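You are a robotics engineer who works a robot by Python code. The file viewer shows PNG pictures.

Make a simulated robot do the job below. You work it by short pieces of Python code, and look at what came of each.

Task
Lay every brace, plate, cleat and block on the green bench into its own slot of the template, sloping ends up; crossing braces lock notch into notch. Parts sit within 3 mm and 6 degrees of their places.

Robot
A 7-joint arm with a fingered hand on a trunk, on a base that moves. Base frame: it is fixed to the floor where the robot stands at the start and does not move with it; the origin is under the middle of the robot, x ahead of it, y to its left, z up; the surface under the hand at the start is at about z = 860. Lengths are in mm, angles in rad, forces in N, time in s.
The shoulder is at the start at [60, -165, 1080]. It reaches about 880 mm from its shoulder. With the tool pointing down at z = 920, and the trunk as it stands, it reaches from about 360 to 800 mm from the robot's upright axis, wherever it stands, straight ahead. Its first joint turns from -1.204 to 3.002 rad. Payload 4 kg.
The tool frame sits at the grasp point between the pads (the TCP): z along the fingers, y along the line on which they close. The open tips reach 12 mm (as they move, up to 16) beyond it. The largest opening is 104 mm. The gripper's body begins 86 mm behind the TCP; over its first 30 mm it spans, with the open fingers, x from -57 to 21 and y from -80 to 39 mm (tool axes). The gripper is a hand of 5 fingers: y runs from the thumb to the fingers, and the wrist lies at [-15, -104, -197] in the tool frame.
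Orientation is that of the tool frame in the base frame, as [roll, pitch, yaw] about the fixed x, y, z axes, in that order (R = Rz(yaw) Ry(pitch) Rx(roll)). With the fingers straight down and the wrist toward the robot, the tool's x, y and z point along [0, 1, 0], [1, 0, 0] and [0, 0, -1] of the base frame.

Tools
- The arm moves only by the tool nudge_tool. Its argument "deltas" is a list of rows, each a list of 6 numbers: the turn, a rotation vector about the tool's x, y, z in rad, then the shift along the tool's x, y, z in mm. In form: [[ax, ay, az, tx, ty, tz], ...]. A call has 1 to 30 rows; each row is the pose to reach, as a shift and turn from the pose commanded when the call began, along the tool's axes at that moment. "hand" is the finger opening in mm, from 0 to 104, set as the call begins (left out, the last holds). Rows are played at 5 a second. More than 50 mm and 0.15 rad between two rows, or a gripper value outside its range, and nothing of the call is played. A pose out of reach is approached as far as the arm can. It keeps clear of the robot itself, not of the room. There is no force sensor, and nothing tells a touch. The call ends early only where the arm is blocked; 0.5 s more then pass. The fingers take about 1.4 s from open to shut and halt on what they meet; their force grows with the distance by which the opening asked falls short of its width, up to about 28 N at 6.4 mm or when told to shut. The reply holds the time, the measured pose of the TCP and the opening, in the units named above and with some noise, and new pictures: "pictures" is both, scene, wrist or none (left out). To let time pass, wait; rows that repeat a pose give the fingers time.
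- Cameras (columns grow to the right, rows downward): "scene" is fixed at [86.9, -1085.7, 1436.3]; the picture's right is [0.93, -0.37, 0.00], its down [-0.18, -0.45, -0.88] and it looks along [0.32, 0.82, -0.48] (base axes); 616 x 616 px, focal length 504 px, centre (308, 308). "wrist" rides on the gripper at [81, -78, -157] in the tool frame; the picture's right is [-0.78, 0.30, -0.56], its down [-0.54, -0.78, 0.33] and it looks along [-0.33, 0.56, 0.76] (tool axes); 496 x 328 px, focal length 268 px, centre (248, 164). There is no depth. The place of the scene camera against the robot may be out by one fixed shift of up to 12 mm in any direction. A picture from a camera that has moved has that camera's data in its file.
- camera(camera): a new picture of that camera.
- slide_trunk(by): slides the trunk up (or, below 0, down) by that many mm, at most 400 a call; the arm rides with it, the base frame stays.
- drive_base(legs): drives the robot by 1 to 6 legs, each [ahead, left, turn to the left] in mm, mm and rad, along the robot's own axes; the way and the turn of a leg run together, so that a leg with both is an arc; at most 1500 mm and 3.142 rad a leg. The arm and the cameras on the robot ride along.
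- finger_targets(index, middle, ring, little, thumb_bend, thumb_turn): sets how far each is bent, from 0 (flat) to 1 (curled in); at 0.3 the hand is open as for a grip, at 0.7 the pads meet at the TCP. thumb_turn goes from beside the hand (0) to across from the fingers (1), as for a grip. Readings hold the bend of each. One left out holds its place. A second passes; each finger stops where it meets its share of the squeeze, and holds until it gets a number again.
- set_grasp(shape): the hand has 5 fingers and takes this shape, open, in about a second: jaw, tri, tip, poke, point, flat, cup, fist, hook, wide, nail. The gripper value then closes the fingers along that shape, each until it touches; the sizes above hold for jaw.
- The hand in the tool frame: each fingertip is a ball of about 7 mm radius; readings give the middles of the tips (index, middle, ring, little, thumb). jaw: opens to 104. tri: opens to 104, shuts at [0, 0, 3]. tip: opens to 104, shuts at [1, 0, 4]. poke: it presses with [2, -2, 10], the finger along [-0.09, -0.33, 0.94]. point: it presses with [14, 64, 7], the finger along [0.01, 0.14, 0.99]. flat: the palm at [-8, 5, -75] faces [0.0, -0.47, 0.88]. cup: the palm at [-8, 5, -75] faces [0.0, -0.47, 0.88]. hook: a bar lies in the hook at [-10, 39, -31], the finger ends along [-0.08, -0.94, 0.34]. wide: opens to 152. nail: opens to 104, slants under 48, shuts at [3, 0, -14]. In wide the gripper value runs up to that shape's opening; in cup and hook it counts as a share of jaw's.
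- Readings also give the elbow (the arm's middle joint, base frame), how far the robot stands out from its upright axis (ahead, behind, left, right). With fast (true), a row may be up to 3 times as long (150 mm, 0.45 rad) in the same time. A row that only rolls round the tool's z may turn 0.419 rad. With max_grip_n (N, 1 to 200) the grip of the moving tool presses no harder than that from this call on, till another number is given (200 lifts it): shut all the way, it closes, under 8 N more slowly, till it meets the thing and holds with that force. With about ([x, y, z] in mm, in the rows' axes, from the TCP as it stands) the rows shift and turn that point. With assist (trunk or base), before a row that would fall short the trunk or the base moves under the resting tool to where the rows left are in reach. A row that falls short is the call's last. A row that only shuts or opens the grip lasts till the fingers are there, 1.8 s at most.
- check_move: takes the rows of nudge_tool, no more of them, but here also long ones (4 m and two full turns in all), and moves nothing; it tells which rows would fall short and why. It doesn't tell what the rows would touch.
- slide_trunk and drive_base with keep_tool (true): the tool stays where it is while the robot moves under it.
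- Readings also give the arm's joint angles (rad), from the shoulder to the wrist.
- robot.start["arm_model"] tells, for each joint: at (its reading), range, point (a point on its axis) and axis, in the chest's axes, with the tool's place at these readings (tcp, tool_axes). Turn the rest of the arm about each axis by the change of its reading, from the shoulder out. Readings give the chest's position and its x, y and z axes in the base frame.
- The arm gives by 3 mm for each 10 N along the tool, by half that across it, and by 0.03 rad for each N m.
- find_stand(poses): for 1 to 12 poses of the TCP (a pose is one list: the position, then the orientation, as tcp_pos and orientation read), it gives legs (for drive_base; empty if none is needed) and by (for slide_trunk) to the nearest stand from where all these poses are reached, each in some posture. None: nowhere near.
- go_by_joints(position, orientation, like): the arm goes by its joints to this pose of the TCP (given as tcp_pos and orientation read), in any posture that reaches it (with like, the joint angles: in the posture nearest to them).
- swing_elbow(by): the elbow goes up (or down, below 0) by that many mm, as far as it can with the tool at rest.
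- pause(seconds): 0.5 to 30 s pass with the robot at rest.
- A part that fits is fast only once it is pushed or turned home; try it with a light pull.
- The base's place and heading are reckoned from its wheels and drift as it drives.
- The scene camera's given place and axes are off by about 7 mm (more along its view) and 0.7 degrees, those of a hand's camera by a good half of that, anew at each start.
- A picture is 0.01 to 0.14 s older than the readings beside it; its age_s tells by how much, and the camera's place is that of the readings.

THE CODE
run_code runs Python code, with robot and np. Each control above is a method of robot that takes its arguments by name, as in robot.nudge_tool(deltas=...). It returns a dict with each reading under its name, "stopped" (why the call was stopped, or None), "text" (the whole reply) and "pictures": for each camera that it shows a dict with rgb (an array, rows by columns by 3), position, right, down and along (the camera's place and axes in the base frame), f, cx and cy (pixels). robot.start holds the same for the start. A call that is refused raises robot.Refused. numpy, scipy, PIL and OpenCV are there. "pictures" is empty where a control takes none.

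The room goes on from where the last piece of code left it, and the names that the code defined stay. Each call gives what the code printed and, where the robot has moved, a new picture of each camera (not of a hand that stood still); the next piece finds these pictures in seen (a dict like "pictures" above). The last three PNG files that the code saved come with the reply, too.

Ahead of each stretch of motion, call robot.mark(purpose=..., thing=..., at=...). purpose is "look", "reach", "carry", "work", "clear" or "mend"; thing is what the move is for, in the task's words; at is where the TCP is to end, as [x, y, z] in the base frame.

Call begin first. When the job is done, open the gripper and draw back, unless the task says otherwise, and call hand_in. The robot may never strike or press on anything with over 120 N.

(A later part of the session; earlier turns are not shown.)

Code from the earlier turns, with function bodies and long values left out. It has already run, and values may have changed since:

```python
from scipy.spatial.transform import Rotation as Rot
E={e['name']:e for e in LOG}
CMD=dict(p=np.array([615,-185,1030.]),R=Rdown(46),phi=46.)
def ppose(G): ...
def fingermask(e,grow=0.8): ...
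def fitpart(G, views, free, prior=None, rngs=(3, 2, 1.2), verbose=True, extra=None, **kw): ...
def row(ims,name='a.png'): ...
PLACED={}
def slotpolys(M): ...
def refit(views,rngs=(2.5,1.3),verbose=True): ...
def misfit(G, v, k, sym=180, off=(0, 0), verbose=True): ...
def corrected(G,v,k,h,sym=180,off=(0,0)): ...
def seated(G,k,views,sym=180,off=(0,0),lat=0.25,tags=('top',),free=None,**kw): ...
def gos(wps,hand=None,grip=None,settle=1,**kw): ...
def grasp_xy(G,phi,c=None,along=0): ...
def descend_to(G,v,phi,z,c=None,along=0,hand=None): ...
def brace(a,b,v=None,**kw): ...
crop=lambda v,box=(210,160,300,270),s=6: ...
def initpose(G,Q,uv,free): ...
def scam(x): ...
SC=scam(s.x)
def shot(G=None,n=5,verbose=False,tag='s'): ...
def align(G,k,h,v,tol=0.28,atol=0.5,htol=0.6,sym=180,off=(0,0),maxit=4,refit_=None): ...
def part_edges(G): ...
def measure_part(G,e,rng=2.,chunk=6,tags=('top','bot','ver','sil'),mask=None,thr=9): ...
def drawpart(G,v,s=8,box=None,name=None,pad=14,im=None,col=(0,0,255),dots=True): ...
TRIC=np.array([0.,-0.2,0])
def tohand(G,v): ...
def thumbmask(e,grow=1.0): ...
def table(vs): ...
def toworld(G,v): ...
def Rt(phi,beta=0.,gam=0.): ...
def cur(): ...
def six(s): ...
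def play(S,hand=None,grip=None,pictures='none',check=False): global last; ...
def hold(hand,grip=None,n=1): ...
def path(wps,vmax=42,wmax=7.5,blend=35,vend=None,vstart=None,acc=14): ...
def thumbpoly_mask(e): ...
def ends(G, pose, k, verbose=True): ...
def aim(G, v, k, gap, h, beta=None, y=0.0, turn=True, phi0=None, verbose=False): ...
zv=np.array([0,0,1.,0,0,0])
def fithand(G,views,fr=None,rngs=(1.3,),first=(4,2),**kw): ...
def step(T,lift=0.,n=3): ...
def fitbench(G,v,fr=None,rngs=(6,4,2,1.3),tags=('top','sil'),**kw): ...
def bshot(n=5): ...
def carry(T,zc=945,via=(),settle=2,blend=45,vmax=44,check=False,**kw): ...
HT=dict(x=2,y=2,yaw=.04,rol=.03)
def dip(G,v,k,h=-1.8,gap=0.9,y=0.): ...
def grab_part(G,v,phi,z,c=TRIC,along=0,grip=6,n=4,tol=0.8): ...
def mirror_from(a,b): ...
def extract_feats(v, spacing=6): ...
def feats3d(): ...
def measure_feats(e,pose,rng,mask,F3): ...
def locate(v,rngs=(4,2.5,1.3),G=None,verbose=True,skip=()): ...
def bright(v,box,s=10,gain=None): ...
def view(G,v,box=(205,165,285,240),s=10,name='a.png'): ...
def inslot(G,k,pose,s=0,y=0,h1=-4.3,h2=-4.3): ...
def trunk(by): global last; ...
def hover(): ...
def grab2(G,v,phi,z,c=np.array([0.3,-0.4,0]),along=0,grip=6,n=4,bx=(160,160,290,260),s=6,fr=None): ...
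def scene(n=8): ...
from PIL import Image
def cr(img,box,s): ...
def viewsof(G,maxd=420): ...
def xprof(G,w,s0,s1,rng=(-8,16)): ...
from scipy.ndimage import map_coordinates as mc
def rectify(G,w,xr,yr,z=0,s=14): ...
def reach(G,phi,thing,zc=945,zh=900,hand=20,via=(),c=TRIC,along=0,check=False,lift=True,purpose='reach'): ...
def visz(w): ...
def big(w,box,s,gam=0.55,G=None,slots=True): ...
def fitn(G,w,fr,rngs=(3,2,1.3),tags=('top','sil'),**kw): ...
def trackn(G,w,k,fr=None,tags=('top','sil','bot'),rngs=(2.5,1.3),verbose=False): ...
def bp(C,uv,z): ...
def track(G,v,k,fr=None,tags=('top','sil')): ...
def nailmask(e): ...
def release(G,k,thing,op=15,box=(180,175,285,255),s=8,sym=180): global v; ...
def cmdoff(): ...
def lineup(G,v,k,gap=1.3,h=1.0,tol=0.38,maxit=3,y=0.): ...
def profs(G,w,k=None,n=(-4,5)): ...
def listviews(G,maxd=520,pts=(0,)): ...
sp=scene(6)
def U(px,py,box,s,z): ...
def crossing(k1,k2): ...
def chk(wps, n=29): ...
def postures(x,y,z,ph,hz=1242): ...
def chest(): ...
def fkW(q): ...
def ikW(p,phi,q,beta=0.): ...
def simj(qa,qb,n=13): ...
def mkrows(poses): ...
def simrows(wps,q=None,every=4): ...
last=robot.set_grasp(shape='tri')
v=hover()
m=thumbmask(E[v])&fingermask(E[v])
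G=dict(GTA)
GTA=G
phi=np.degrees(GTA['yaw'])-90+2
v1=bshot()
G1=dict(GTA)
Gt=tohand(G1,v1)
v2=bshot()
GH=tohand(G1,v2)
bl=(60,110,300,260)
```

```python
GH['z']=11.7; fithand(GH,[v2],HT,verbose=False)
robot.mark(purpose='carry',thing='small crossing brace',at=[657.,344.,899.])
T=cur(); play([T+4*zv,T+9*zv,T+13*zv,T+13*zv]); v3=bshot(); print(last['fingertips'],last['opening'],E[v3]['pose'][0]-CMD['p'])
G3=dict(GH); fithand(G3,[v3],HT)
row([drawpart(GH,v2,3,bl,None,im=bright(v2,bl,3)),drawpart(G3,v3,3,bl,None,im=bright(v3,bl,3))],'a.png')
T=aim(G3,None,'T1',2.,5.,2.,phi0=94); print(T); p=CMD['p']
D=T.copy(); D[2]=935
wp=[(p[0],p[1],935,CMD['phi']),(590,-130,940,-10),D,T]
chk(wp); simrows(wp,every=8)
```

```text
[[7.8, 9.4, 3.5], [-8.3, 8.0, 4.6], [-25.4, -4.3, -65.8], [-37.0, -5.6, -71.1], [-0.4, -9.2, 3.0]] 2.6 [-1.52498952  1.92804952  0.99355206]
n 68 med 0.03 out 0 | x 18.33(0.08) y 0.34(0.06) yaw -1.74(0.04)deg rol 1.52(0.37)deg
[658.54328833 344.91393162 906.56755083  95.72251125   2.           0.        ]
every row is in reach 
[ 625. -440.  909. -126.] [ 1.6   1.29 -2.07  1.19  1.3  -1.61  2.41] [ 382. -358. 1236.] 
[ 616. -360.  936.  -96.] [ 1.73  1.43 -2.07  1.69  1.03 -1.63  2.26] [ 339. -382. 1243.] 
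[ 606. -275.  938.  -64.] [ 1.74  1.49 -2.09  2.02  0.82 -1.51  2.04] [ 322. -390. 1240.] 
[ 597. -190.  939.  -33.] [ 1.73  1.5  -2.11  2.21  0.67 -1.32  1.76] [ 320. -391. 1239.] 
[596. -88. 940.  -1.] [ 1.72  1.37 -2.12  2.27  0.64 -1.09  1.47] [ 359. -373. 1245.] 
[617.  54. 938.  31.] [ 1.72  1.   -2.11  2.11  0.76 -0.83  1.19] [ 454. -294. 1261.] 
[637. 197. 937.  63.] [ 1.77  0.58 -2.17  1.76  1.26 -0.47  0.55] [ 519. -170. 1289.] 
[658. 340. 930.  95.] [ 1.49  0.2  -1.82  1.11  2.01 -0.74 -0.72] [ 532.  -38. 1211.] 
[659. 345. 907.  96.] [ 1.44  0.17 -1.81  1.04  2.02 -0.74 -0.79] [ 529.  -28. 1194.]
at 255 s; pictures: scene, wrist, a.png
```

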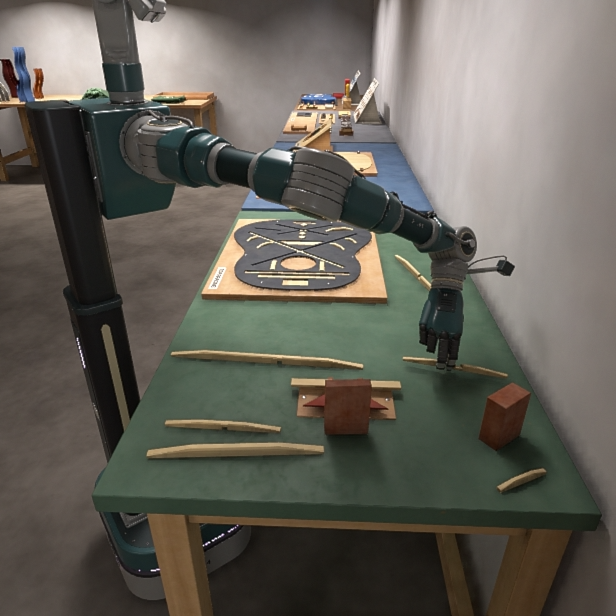

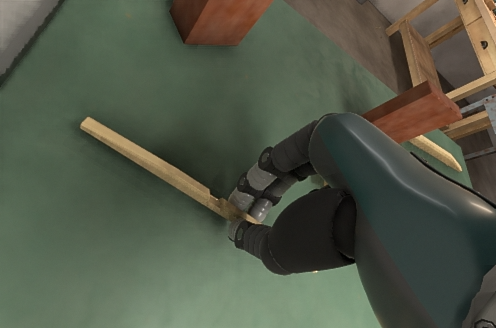

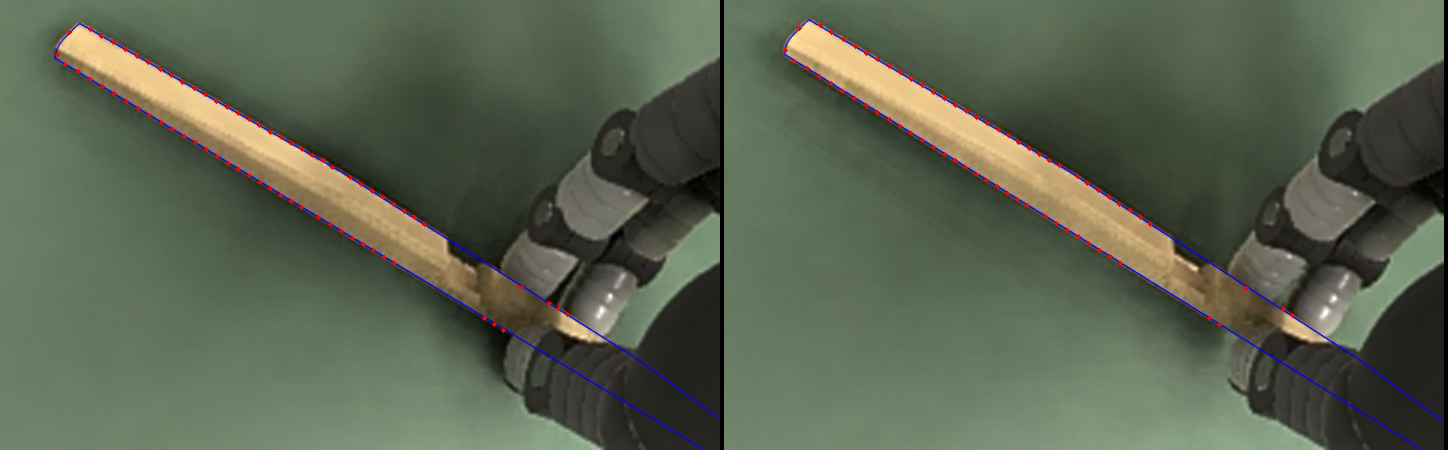

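```python
sp2=scene(8)
def sproj(X):
    d=np.asarray(X,float)-SC['position']; z=d@SC['along']; return np.stack([SC['cx']+SC['f']*(d@SC['right'])/z,SC['cy']+SC['f']*(d@SC['down'])/z],-1)
def worldpose(G,w):
    p,R=ppose(G)
    if G.get('hand'): p=E[w]['pose'][0]+E[w]['pose'][1]@p; R=E[w]['pose'][1]@R
    return p,R
def sridge(img,G,w,ss,rng=4):
    # row offset of the bright top face against the model, at stations ss along the brace
    p,R=worldpose(G,w); out=[]
    for s in ss:
        hh=min(G['H'],G['he']+(G['H']-G['he'])*(G['L']/2-abs(s))/G['r0']); P=sproj([p+R@[s+d,0,hh] for d in np.linspace(-5,5,9)]); o=np.arange(-rng,rng+.01,.125)
        pr=np.mean([mc(img[...,0].astype(float),[P[i,1]+o-0.5,P[i,0]+0*o-0.5],order=3) for i in range(9)],0)
        wgt=np.clip(pr-(pr.max()*0.6+pr.min()*0.4),0,None); mm=sproj(p+R@[s,0,hh]+[0,0,1])[1]-sproj(p+R@[s,0,hh])[1]
        out.append((wgt@o)/wgt.sum()/mm)
    return np.array(out)
ss=[-90,-75,-60,30,45,60,75,90]
r0_=sridge(sp['rgb'],GTA,None,ss); r1_=sridge(sp2['rgb'],G3,v3,ss); print(np.round(r0_,1),np.round(r1_,1),np.round(r1_-r0_,1))
print(np.polyfit(ss,r1_-r0_,1))
Image.fromarray(np.vstack([cr(sp['rgb'],(395,348,515,388),13),cr(sp2['rgb'],(395,348,515,388),13)])).save('a.png')
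```

```text
[-1.6 -1.2 -0.9 -0.5 -0.7 -1.  -1.3 -1.5] [-1.  -1.1 -0.9 -2.1 -2.  -2.1 -2.5 -3. ] [ 0.6  0.1  0.  -1.6 -1.3 -1.1 -1.2 -1.5]
[-0.01084914 -0.62578907]
at 255 s; pictures: a.png
```

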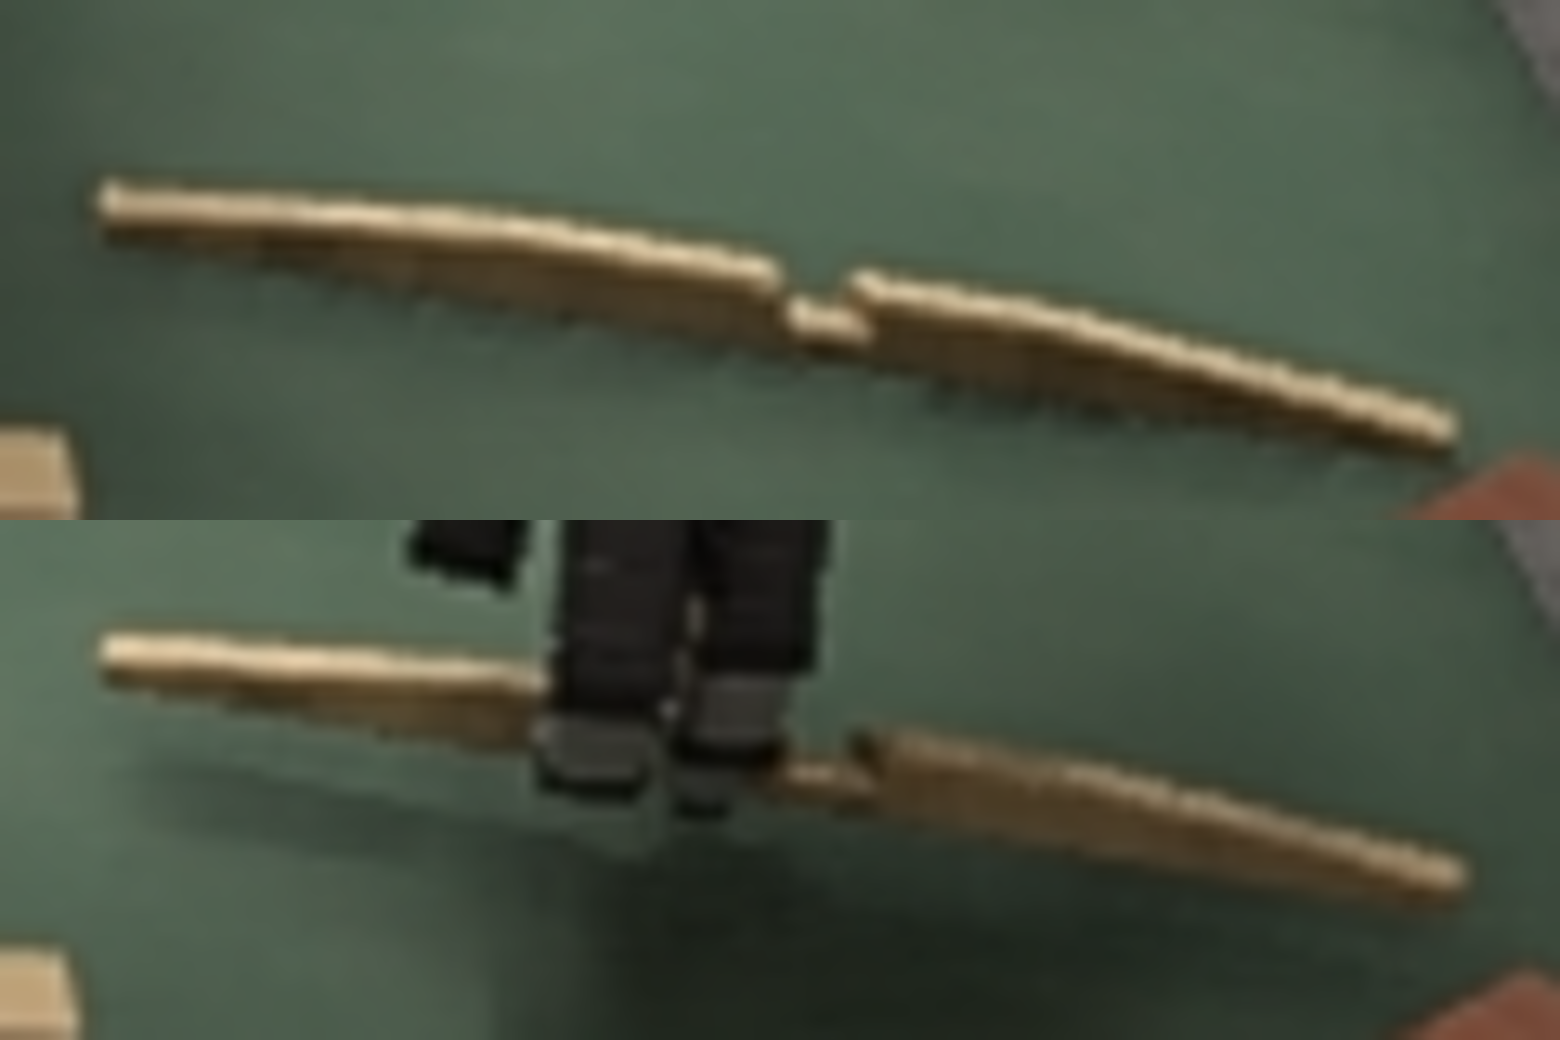

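```python
def mkrows(poses):
    rows=[]; prev=np.zeros(3)
    for p,R in poses:
        w=Rot.from_matrix(CMD['R'].T@R).as_rotvec(); n=np.linalg.norm(w)
        if n>1e-3:
            w2=w*(n-2*np.pi)/n
            if np.linalg.norm(w2-prev)<np.linalg.norm(w-prev): w=w2
        prev=w; rows.append([float(x) for x in np.r_[w,CMD['R'].T@(p-CMD['p'])]])
    return rows
GH=G3; GH['pit']=0.004; fithand(GH,[v3],HT,verbose=False)
T=aim(GH,None,'T1',2.,5.,2.,phi0=94); D=T.copy(); D[2]=935
wp=[(p[0],p[1],935,CMD['phi']),(590,-130,940,-10),D,T]
gos(wp,settle=2,blend=40,vstart=8,acc=10,vmax=44,wmax=7.8); v=shot(GH,verbose=True); fithand(GH,[v],HT); o=ends(GH,E[v]['pose'],'T1')
bl=(65,105,265,245); a,b=big(v,bl,4,G=GH,gam=.7); Image.fromarray(np.hstack([a,b])).save('a.png'); print(last['fingertips'])
```

```text
t 262.7 tcp [658.5 345.9 908.2] phi 95.88 z-ax [ 0.035  0.006 -0.999] open 2.7 stopped None
  q [1.361, 0.183, -1.639, 1.056, 1.833, -0.827, -0.733] elbow [518.9, -30.6, 1172.9] chest [100.2, 71.2, 1243.3]
s98 n 140 0 med 0.07 out 2 vs readings [-0.6 -0.2  0.2] [ 0.6  0.7 -0.1] sd [0.05 0.03 0.06] | vs cmd [-0.23  1.81  1.3 ]
n 72 med 0.07 out 3 | x 18.92(0.11) y -0.72(0.07) yaw -0.57(0.04)deg rol 4.78(0.46)deg
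T1 lead gap 1.44 y -1.48 h 6.40 | tail gap -0.58 y 3.07 h 13.78 | turn 1.34 roll 4.5
[[9.4, 7.9, 4.3], [-7.4, 7.9, 3.5], [-25.4, -4.3, -65.8], [-37.0, -5.6, -71.1], [-0.4, -9.2, 3.0]]
at 263 s; pictures: scene, wrist, a.png
```

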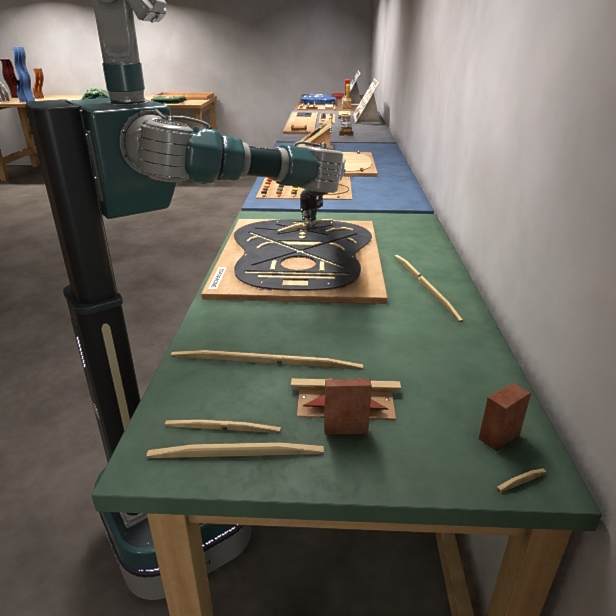

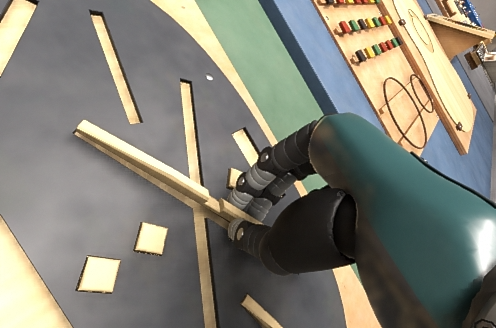

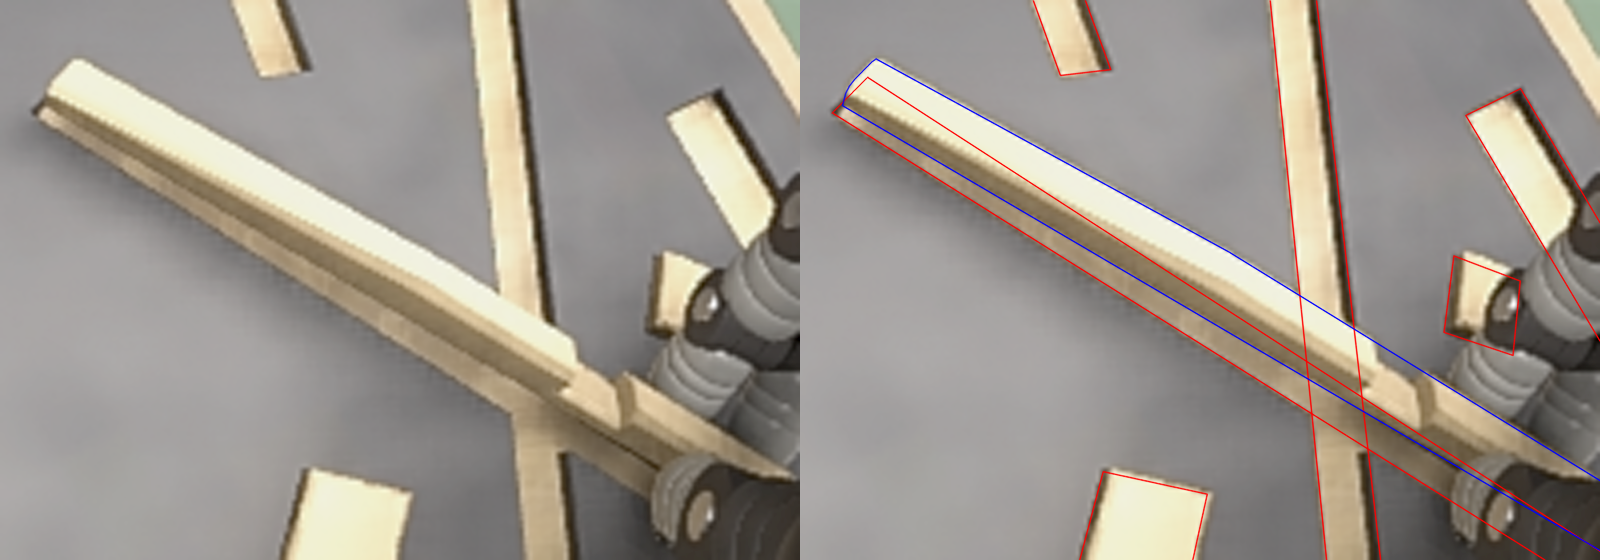

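```python
def rectH(G,w,xr,yr,z=0,s=14,gam=0.8):
    return rectify(toworld(G,w) if G.get('hand') else G,w,xr,yr,z,s)
Gs={}
for w in (v2,v3,v):
    Gq=dict(GH); Gq.update(pit=0.); 
    if w!=v: Gq.update(x=18.4,y=0.2,yaw=-0.018 if w==v2 else -0.030,rol=0.02)
    fithand(Gq,[w],HT); Gs[w]=Gq
Image.fromarray(np.vstack([np.hstack([rectH(Gs[w],w,(-12,28),(-8,9),z=5.8,s=22),rectH(Gs[w],w,(80,102),(-8,9),z=5,s=22)]) for w in Gs])).save('a.png')
```

```text
n 70 med 0.05 out 0 | x 18.54(0.11) y 0.28(0.07) yaw -1.07(0.05)deg rol 1.50(0.42)deg
n 68 med 0.03 out 0 | x 18.35(0.08) y 0.34(0.06) yaw -1.77(0.04)deg rol 1.54(0.38)deg
n 73 med 0.05 out 4 | x 18.85(0.11) y -0.75(0.07) yaw -0.47(0.04)deg rol 5.03(0.47)deg
at 263 s; pictures: a.png
```

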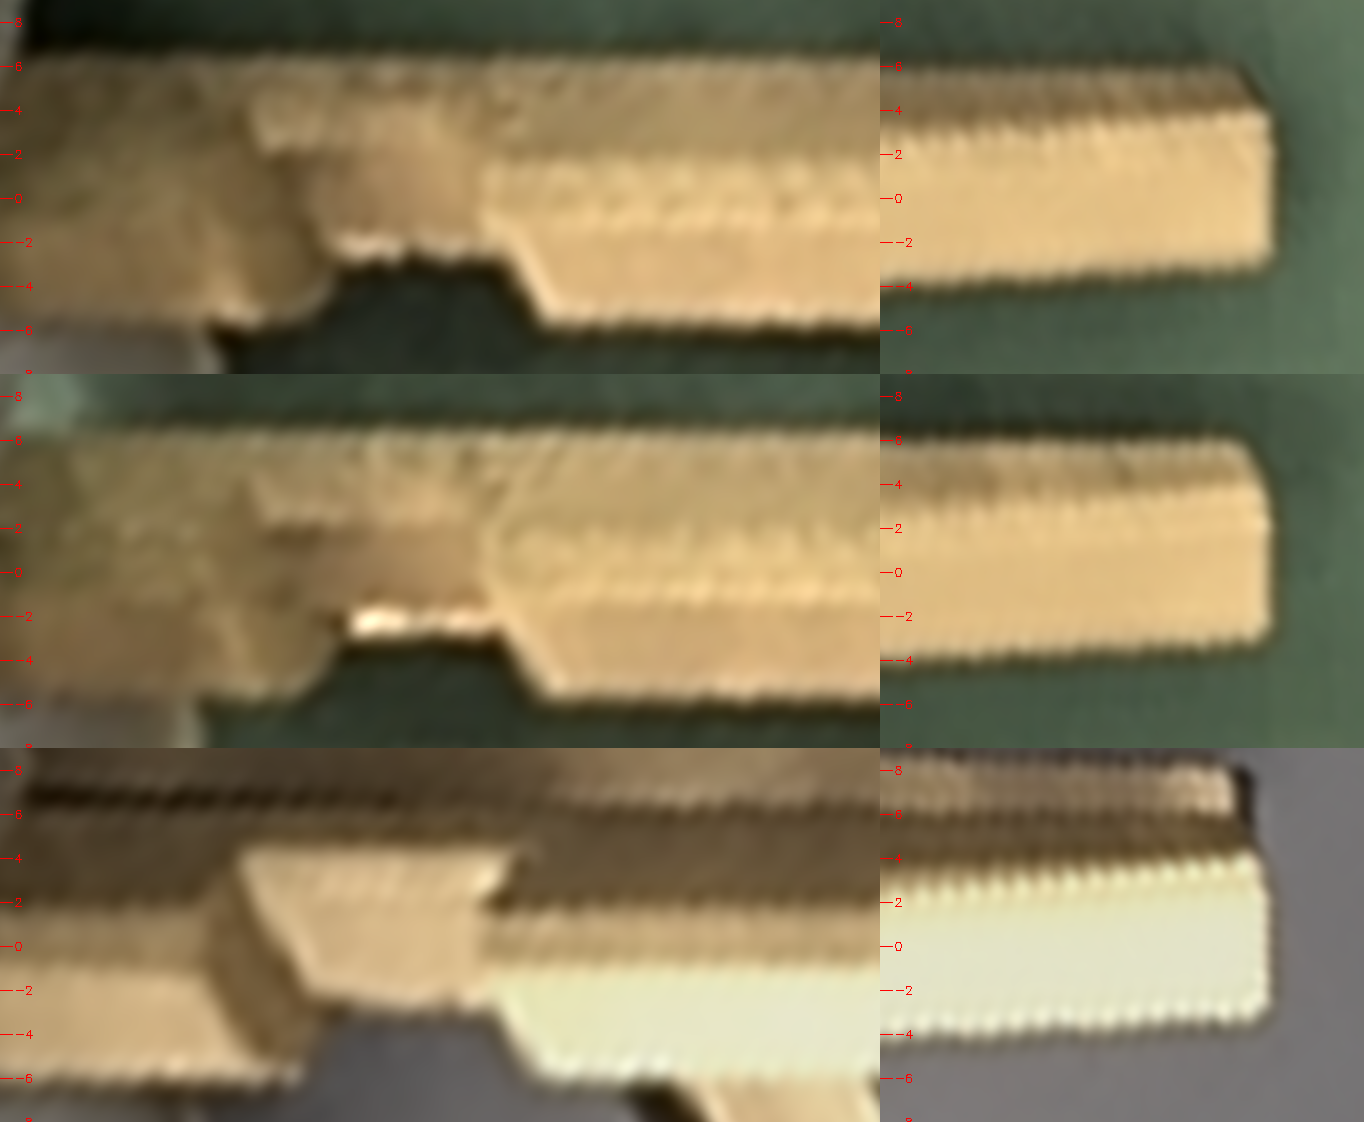

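```python
def aim(G,v,k,gap,h,beta=None,y=0.,turn=True,phi0=None,gam=None,y2=None):
    if v is not None: pose=E[v]['pose']; cp,cR=E[v]['cmd']; dp=pose[0]-cp; dR=pose[1]@cR.T
    else: dp=np.zeros(3); dR=np.eye(3)
    T=cur()
    if beta is not None: T[4]=beta
    if phi0 is not None: T[3]=phi0
    if gam is not None: T[5]=gam
    for i in range(3):
        o=ends(G,(T[:3]+dp,dR@Rt(*T[3:])),k,False)
        if turn: T[3]-=o['turn']-(0 if y2 is None else np.degrees((y2-y)/G['L'])); o=ends(G,(T[:3]+dp,dR@Rt(*T[3:])),k,False)
        T[:3]+=o['a']*(o['gap']-gap)+o['b']*(y-o['y'])+[0,0,h-o['h']]
    return T
def guard(T,lim=8):
    d=T-cur(); assert np.linalg.norm(d[:2])<lim and abs(d[2])<14 and np.abs(d[3:]).max()<5,('large correction',d); return T
GH['rol']=np.radians(3.6); GH['pit']=0.0; fithand(GH,[v],dict(x=1,y=1,yaw=.02)); o=ends(GH,E[v]['pose'],'T1')
T=guard(aim(GH,v,'T1',1.8,1.5,gam=-2.5)); print(np.round(T-cur(),2))
gos([T],settle=2,vend=3,acc=5,vstart=4); v0=v; v=shot(GH); table([v0,v])
def trackl(G,w,k,tags=('top','sil','bot')):
    fithand(G,[w],dict(x=.6,y=.6,yaw=.015),first=None,rngs=(2.5,1.3),tags=tags,verbose=False); print('in hand',[round(float(G[q]),2) for q in 'xyz'],'yaw %.2f pit %.2f rol %.1f'%tuple(np.degrees([G['yaw'],G['pit'],G['rol']]))); return ends(G,E[w]['pose'],k)
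o=trackl(GH,v,'T1')
def two(w,G,boxes,s,gam=0.65):
    ims=[]
    for bb in boxes:
        a,b=big(w,bb,s,G=G,gam=gam); ims.append(np.vstack([a,b]))
    Image.fromarray(np.hstack(ims)).save('a.png')
bL=[(66,110,126,155),(180,180,245,225)]; two(v,GH,bL,12)
```

```text
n 73 med 0.09 out 2 | x 19.30(0.11) y -0.57(0.04) yaw -0.40(0.04)deg
T1 lead gap 1.05 y -1.63 h 6.77 | tail gap -0.20 y 3.49 h 13.37 | turn 1.51 roll 3.3
[ 0.94 -1.88 -5.3  -1.51  0.   -2.5 ]
t 263.8 tcp [659.1 343.1 902.3] phi 94.53 z-ax [ 0.027  0.051 -0.998] open 2.7 stopped None
  q [1.34, 0.211, -1.642, 1.075, 1.859, -0.77, -0.749] elbow [522.1, -44.8, 1167.2] chest [99.1, 71.5, 1244.6]
  s98 t 262.7 off[-0.23  1.81  1.30  3.59  1.39  0.46] [1.361, 0.183, -1.639, 1.056, 1.833, -0.827, -0.733]
  s99 t 263.8 off[-0.36  1.23  0.69  4.50  4.09  1.32] dcmd[  0.94  -1.88  -5.30 -24.78] dact[  0.81  -2.46  -5.90 -24.01] [1.34, 0.211, -1.642, 1.075, 1.859, -0.77, -0.749]
in hand [18.9, -0.53, 11.7] yaw -0.39 pit 0.00 rol 3.6
T1 lead gap 1.99 y -0.63 h 1.22 | tail gap -1.22 y -0.44 h 7.23 | turn 0.05 roll 0.8
at 264 s; pictures: scene, wrist, a.png
```

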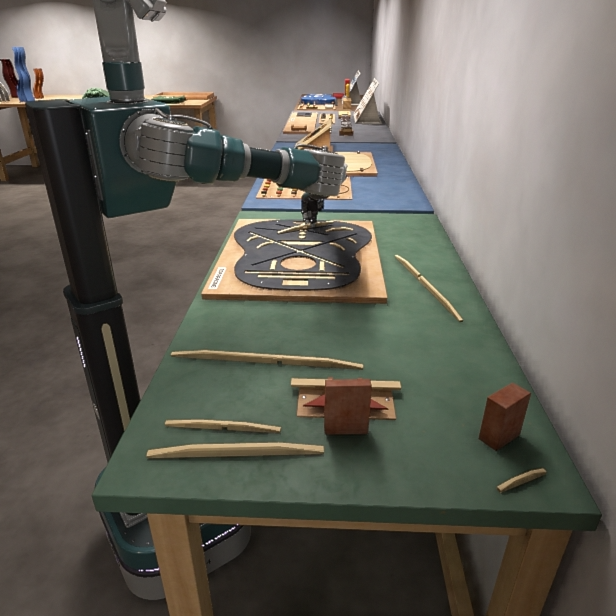

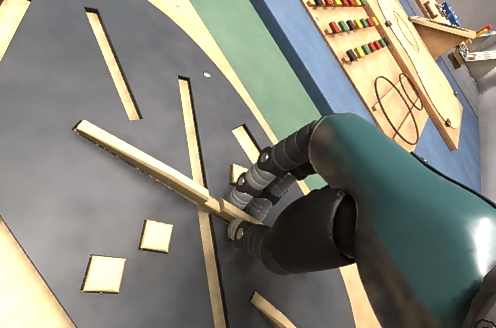

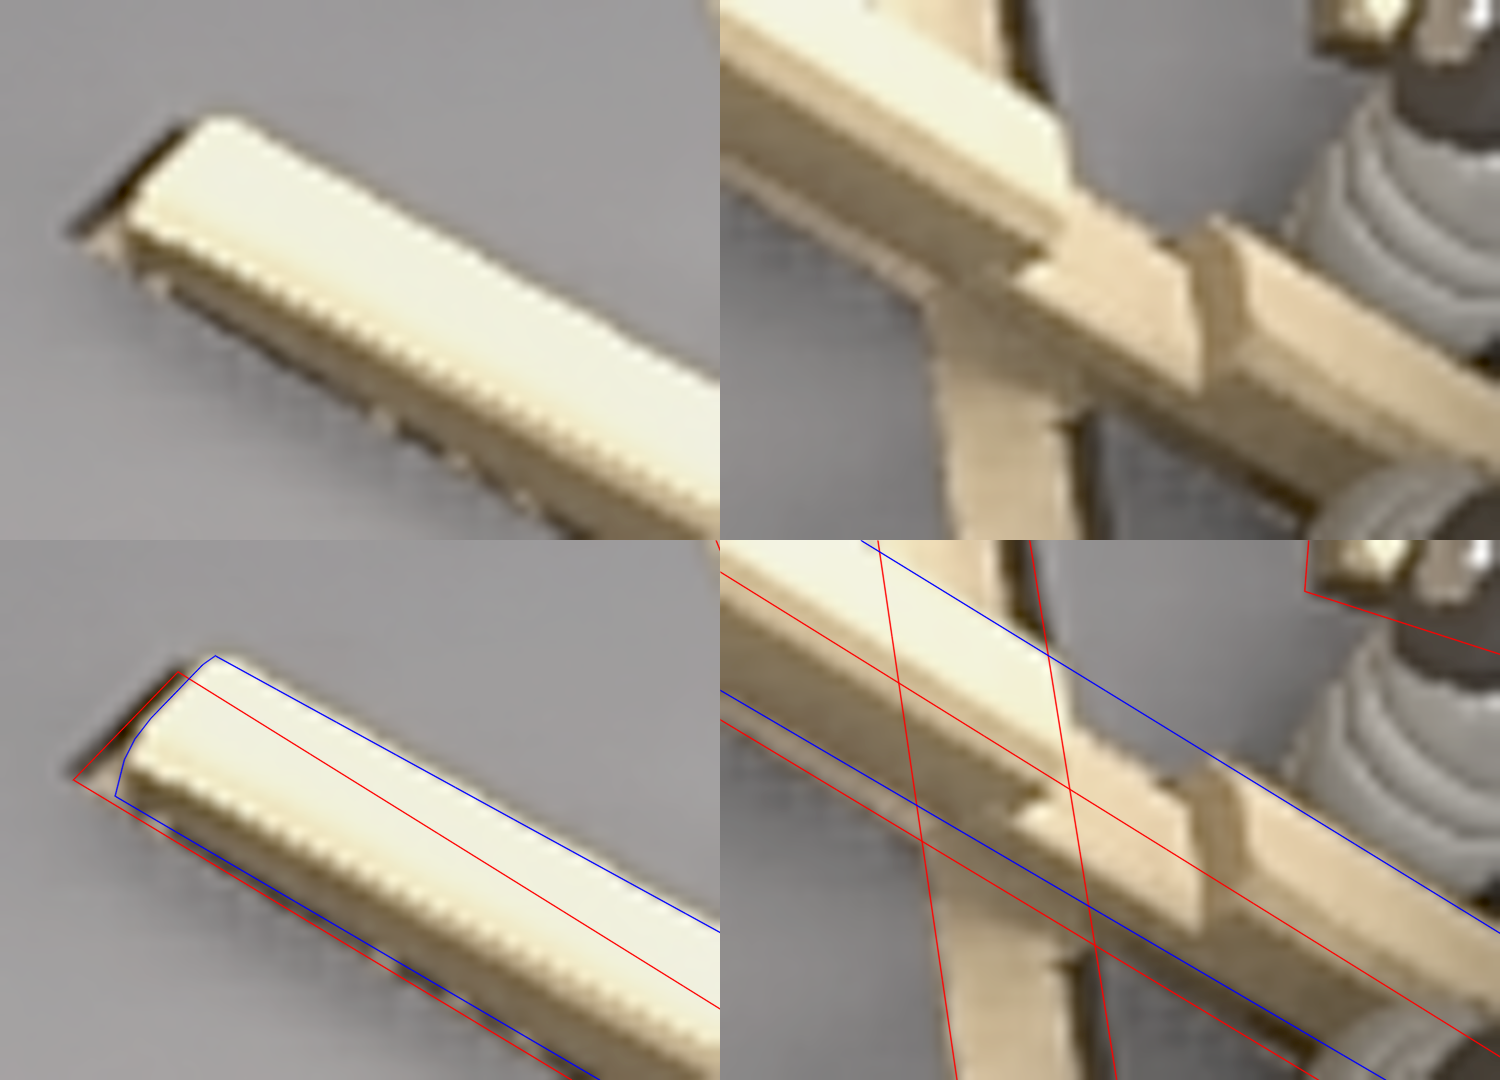

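```python
def dip2(G,v,k,h,gap,y=0.,y2=None,**kw):
    T=guard(aim(G,v,k,gap,h,y=y,turn=y2 is not None,y2=y2,**kw)); T0=cur(); d=T0[2]-T[2]; A=T.copy(); A[2]=T0[2]-0.15*d; Bq=T.copy(); Bq[2]=T0[2]-0.55*d
    play([A,A,Bq,T,T]); v1=shot(G); table([v,v1]); return v1
v=dip2(GH,v,'T1',-2.0,1.3,y=0.1); o=trackl(GH,v,'T1',tags=('top','sil')); two(v,GH,bL,12)
```

```text
s99 t 263.8 off[-0.36  1.23  0.69  4.50  4.09  1.32] [1.34, 0.211, -1.642, 1.075, 1.859, -0.77, -0.749]
 s100 t 264.9 off[-0.15  1.02  0.32  5.31  3.80  2.56] dcmd[-0.74  0.68 -3.22  0.00] dact[-0.53  0.47 -3.59  1.23] [1.333, 0.208, -1.641, 1.07, 1.855, -0.766, -0.754]
in hand [18.94, -0.42, 11.7] yaw -0.63 pit 0.00 rol 3.6
T1 lead gap 1.46 y 0.26 h -2.39 | tail gap -0.68 y -0.14 h 3.65 | turn -0.12 roll 0.8
at 265 s; pictures: scene, wrist, a.png
```

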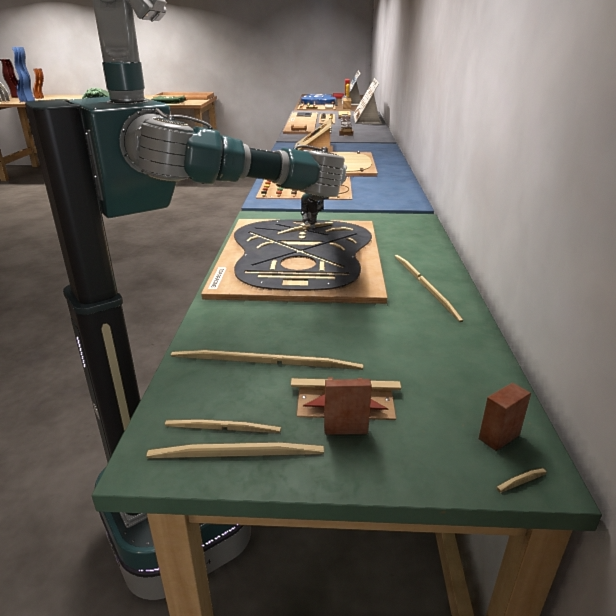

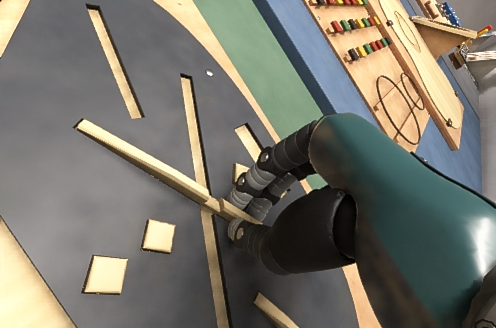

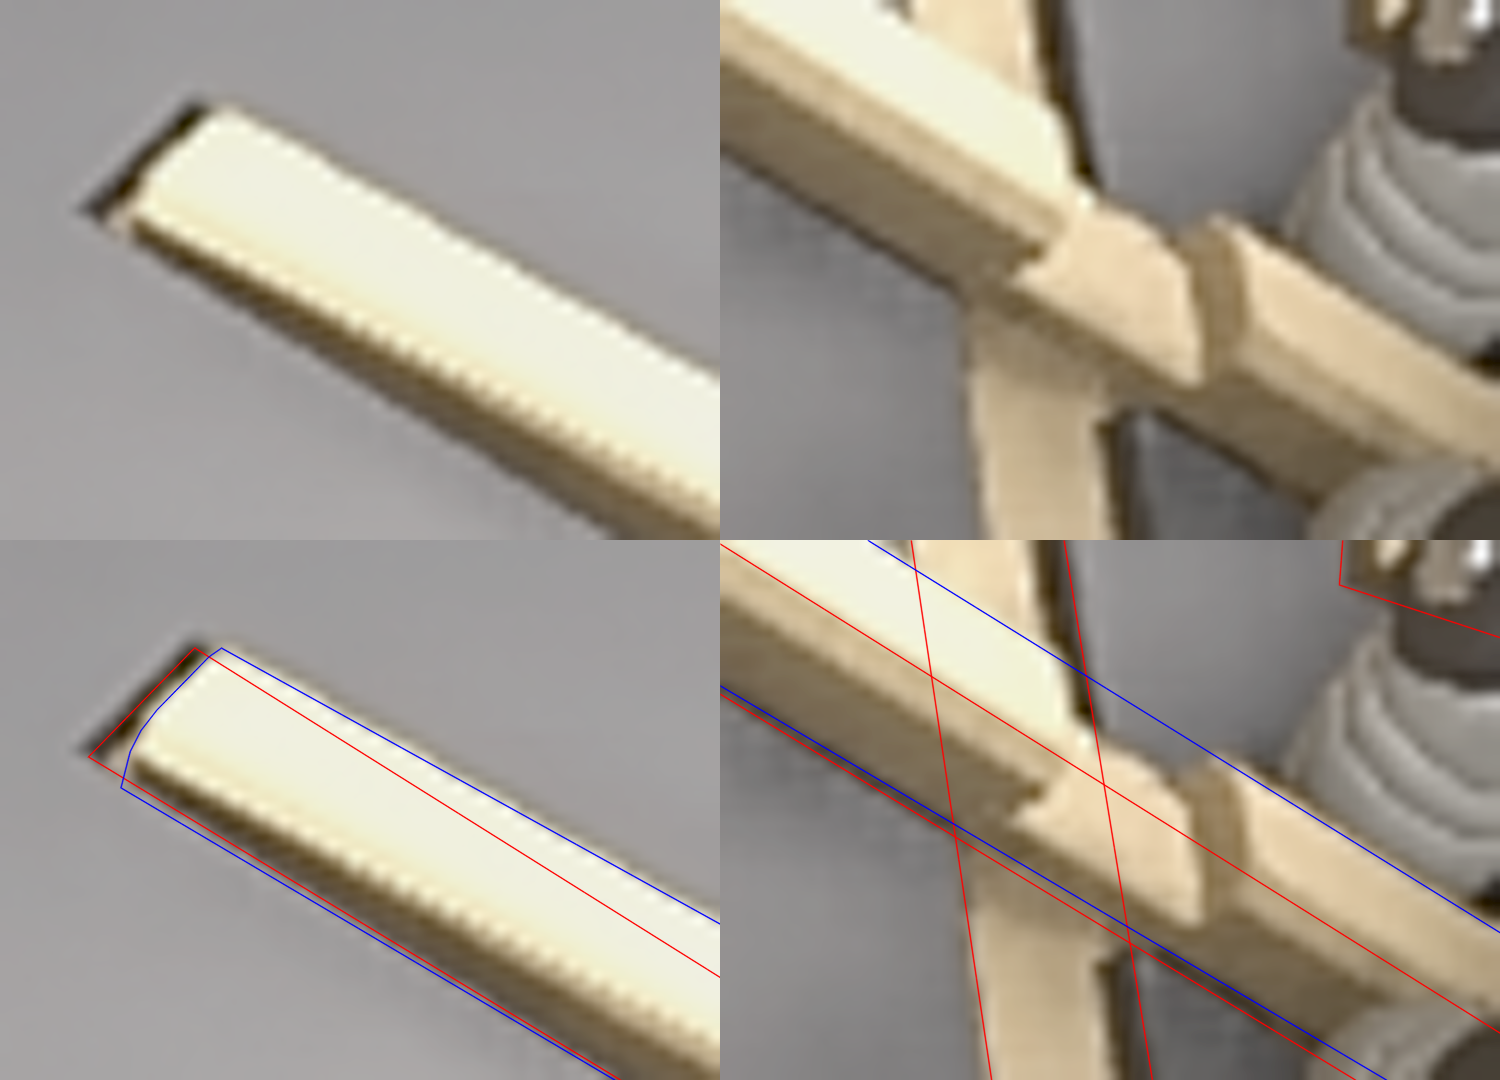

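```python
T=cur(); T[:3]+=o['a']*1.3+[0,0,-0.2]; play([T,T,T]); v0=v; v=shot(GH); table([v0,v]); o=trackl(GH,v,'T1',tags=('top','sil')); two(v,GH,bL,12)
```

```text
s100 t 264.9 off[-0.15  1.02  0.32  5.31  3.80  2.56] [1.333, 0.208, -1.641, 1.07, 1.855, -0.766, -0.754]
 s101 t 265.6 off[-0.56  0.80  0.39  4.02  3.69  2.31] dcmd[-1.30 -0.09 -0.20  0.00] dact[-1.70 -0.31 -0.12 -0.24] [1.333, 0.211, -1.644, 1.08, 1.85, -0.764, -0.745]
in hand [18.76, -0.37, 11.7] yaw -0.36 pit 0.00 rol 3.6
T1 lead gap -0.09 y -0.33 h -2.53 | tail gap 0.86 y 0.15 h 3.56 | turn 0.14 roll 0.8
at 266 s; pictures: scene, wrist, a.png
```

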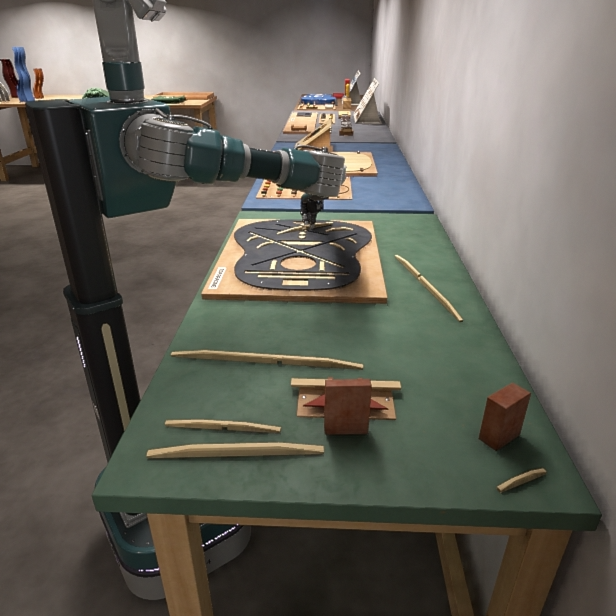

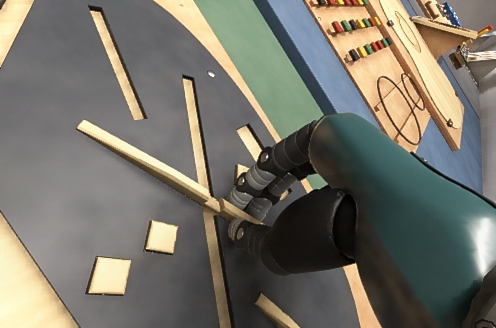

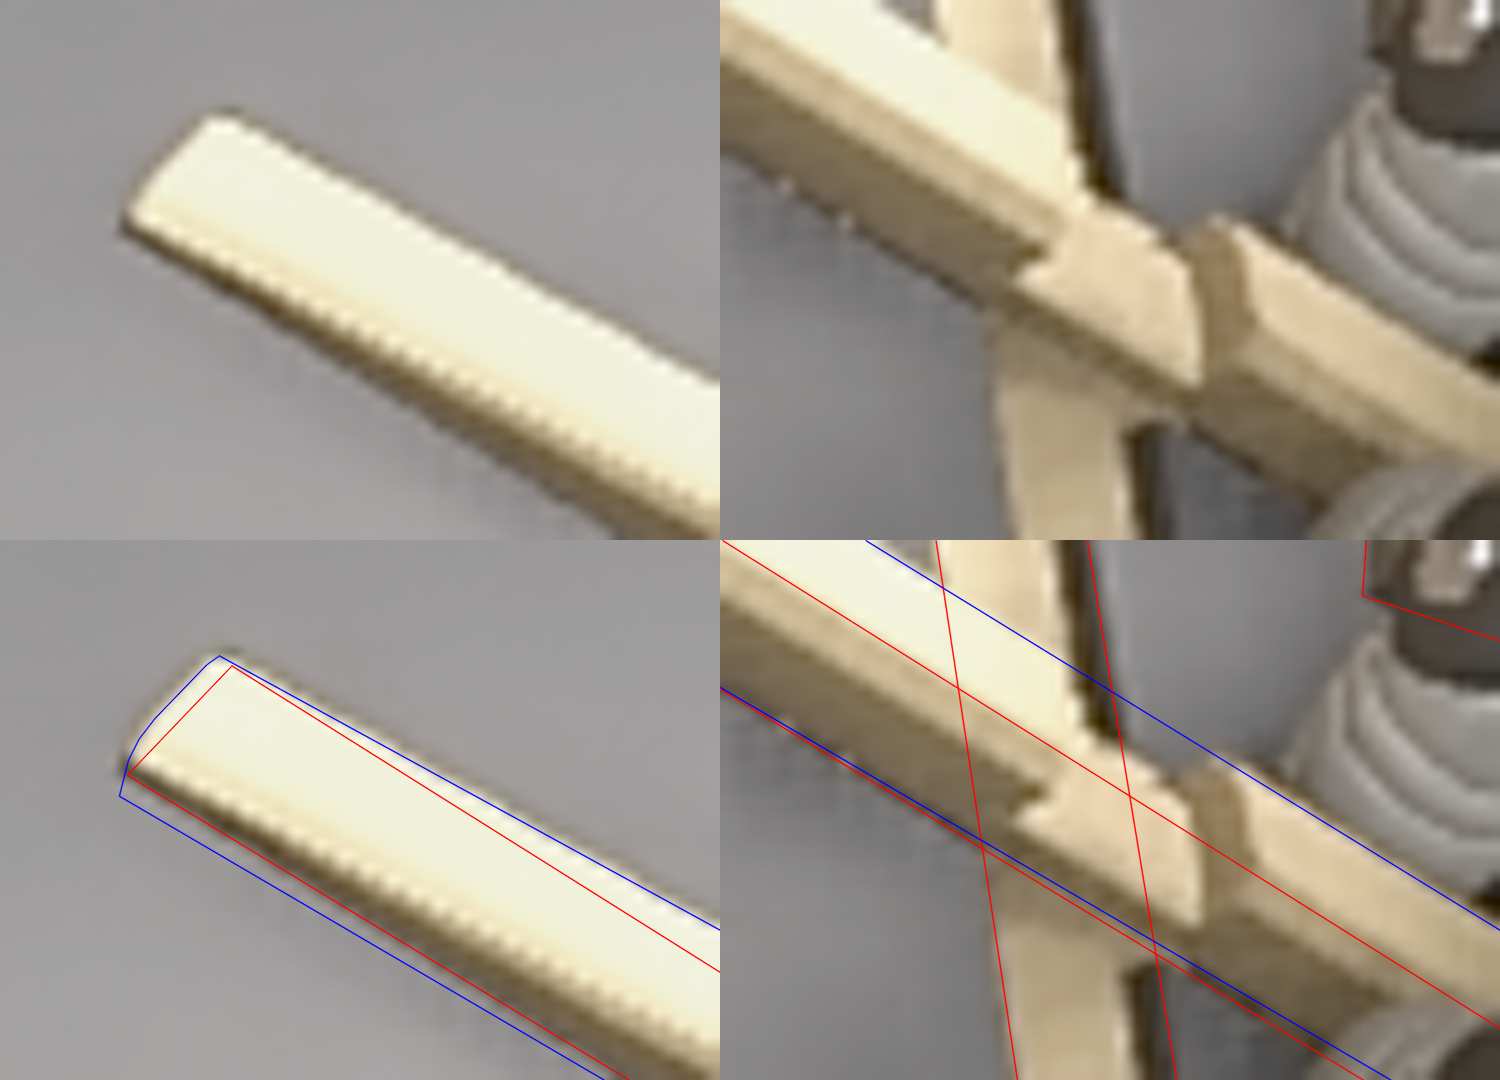

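```python
H=release(GH,'T1','small crossing brace',op=15,box=(65,105,295,265),s=4,sym=360)
```

```text
t 267.1 open 15.2 tips [[9.1, 14.7, 3.8], [-7.7, 15.6, 3.2], [0.3, -16.2, 2.7]]
n 43 med 0.06 out 0 | x 638.89(0.14) y 343.25(0.23) z 882.75(0.51) yaw 4.04(0.17)deg pit 0.25(0.33)deg rol 0.02(1.04)deg
T1 off along -0.20 across -0.10 height -3.19 turn 0.06 deg; pitch -0.25 roll 0.02 world [-0.19 -0.11 -3.19]
T1 lead gap 0.14 y -0.21 h -2.77 | tail gap 0.54 y 0.01 h -3.61 | turn 0.06 roll -0.0
at 267 s; pictures: scene, wrist, a.png
```

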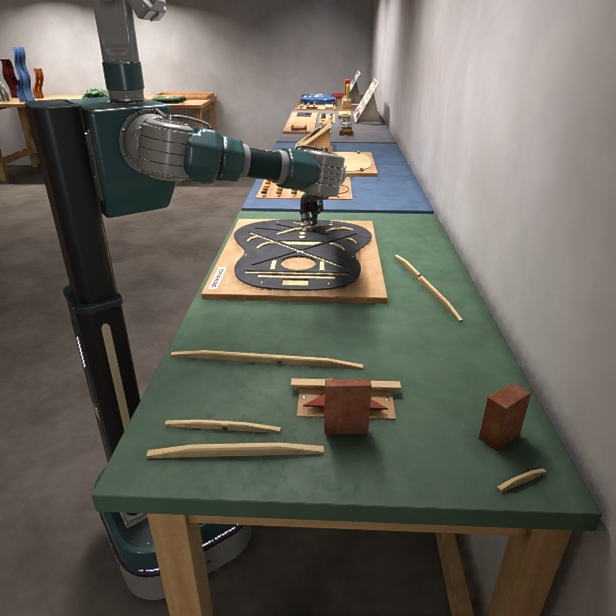

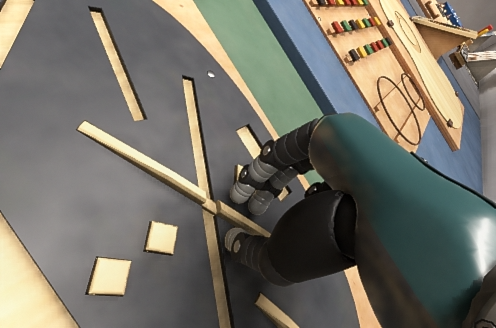

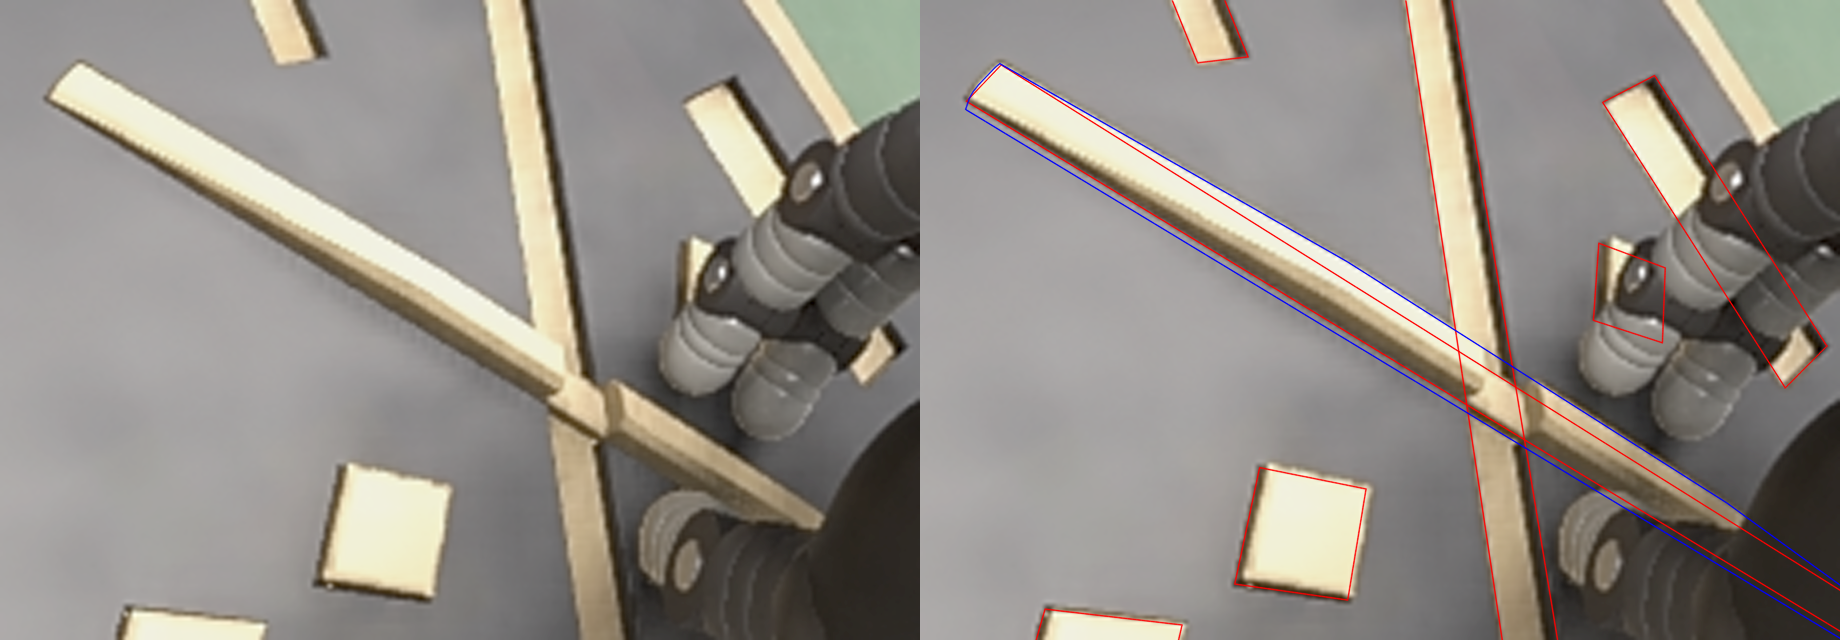

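```python
PLACED['T1']=H
GTB=brace((99.8,-393.2),(274.9,-480.8),W=9.5,H=11.7,he=5.5,r0=56.); GTB.update(L=195.,skipx=[(-3,18)])
phi=np.degrees(GTB['yaw'])+90+1; gx,gy=grasp_xy(GTB,phi,TRIC,41); p=CMD['p']; print(phi,gx,gy)
wp=[(p[0],p[1],940,CMD['phi']),(470,-190,945,75),(gx,gy,940,phi),(gx,gy,898,phi)]
chk(wp+[(gx,gy,871,phi)]); simrows(wp+[(gx,gy,871,phi)],every=7)
```

```text
64.42186161905798 224.10367403940904 -455.16373378849454
every row is in reach 
[657. 343. 923.  94.] [ 1.38  0.21 -1.64  1.09  1.86 -0.82 -0.7 ] [ 529.  -41. 1180.] 
[602. 186. 941.  89.] [ 1.48  0.73 -1.76  1.74  1.71 -0.72 -0.41] [ 505. -210. 1216.] 
[545.  22. 943.  83.] [ 1.48  1.26 -1.81  2.09  1.69 -0.71 -0.52] [ 391. -349. 1229.] 
[ 487. -141.  945.   77.] [ 1.46  1.79 -1.83  2.15  1.95 -0.81 -1.01] [ 223. -409. 1247.] 
[ 387. -280.  943.   71.] [ 1.47  2.25 -1.88  2.07  2.14 -1.04 -1.49] [  70. -386. 1260.] 
[ 269. -407.  941.   66.] [ 1.49  2.51 -1.91  1.75  2.24 -1.32 -1.9 ] [  -6. -344. 1260.] 
[ 252. -425.  940.   66.] [ 1.48  2.52 -1.92  1.68  2.26 -1.36 -1.96] [  -8. -342. 1263.] FAIL
at 267 s; pictures: scene, wrist
```

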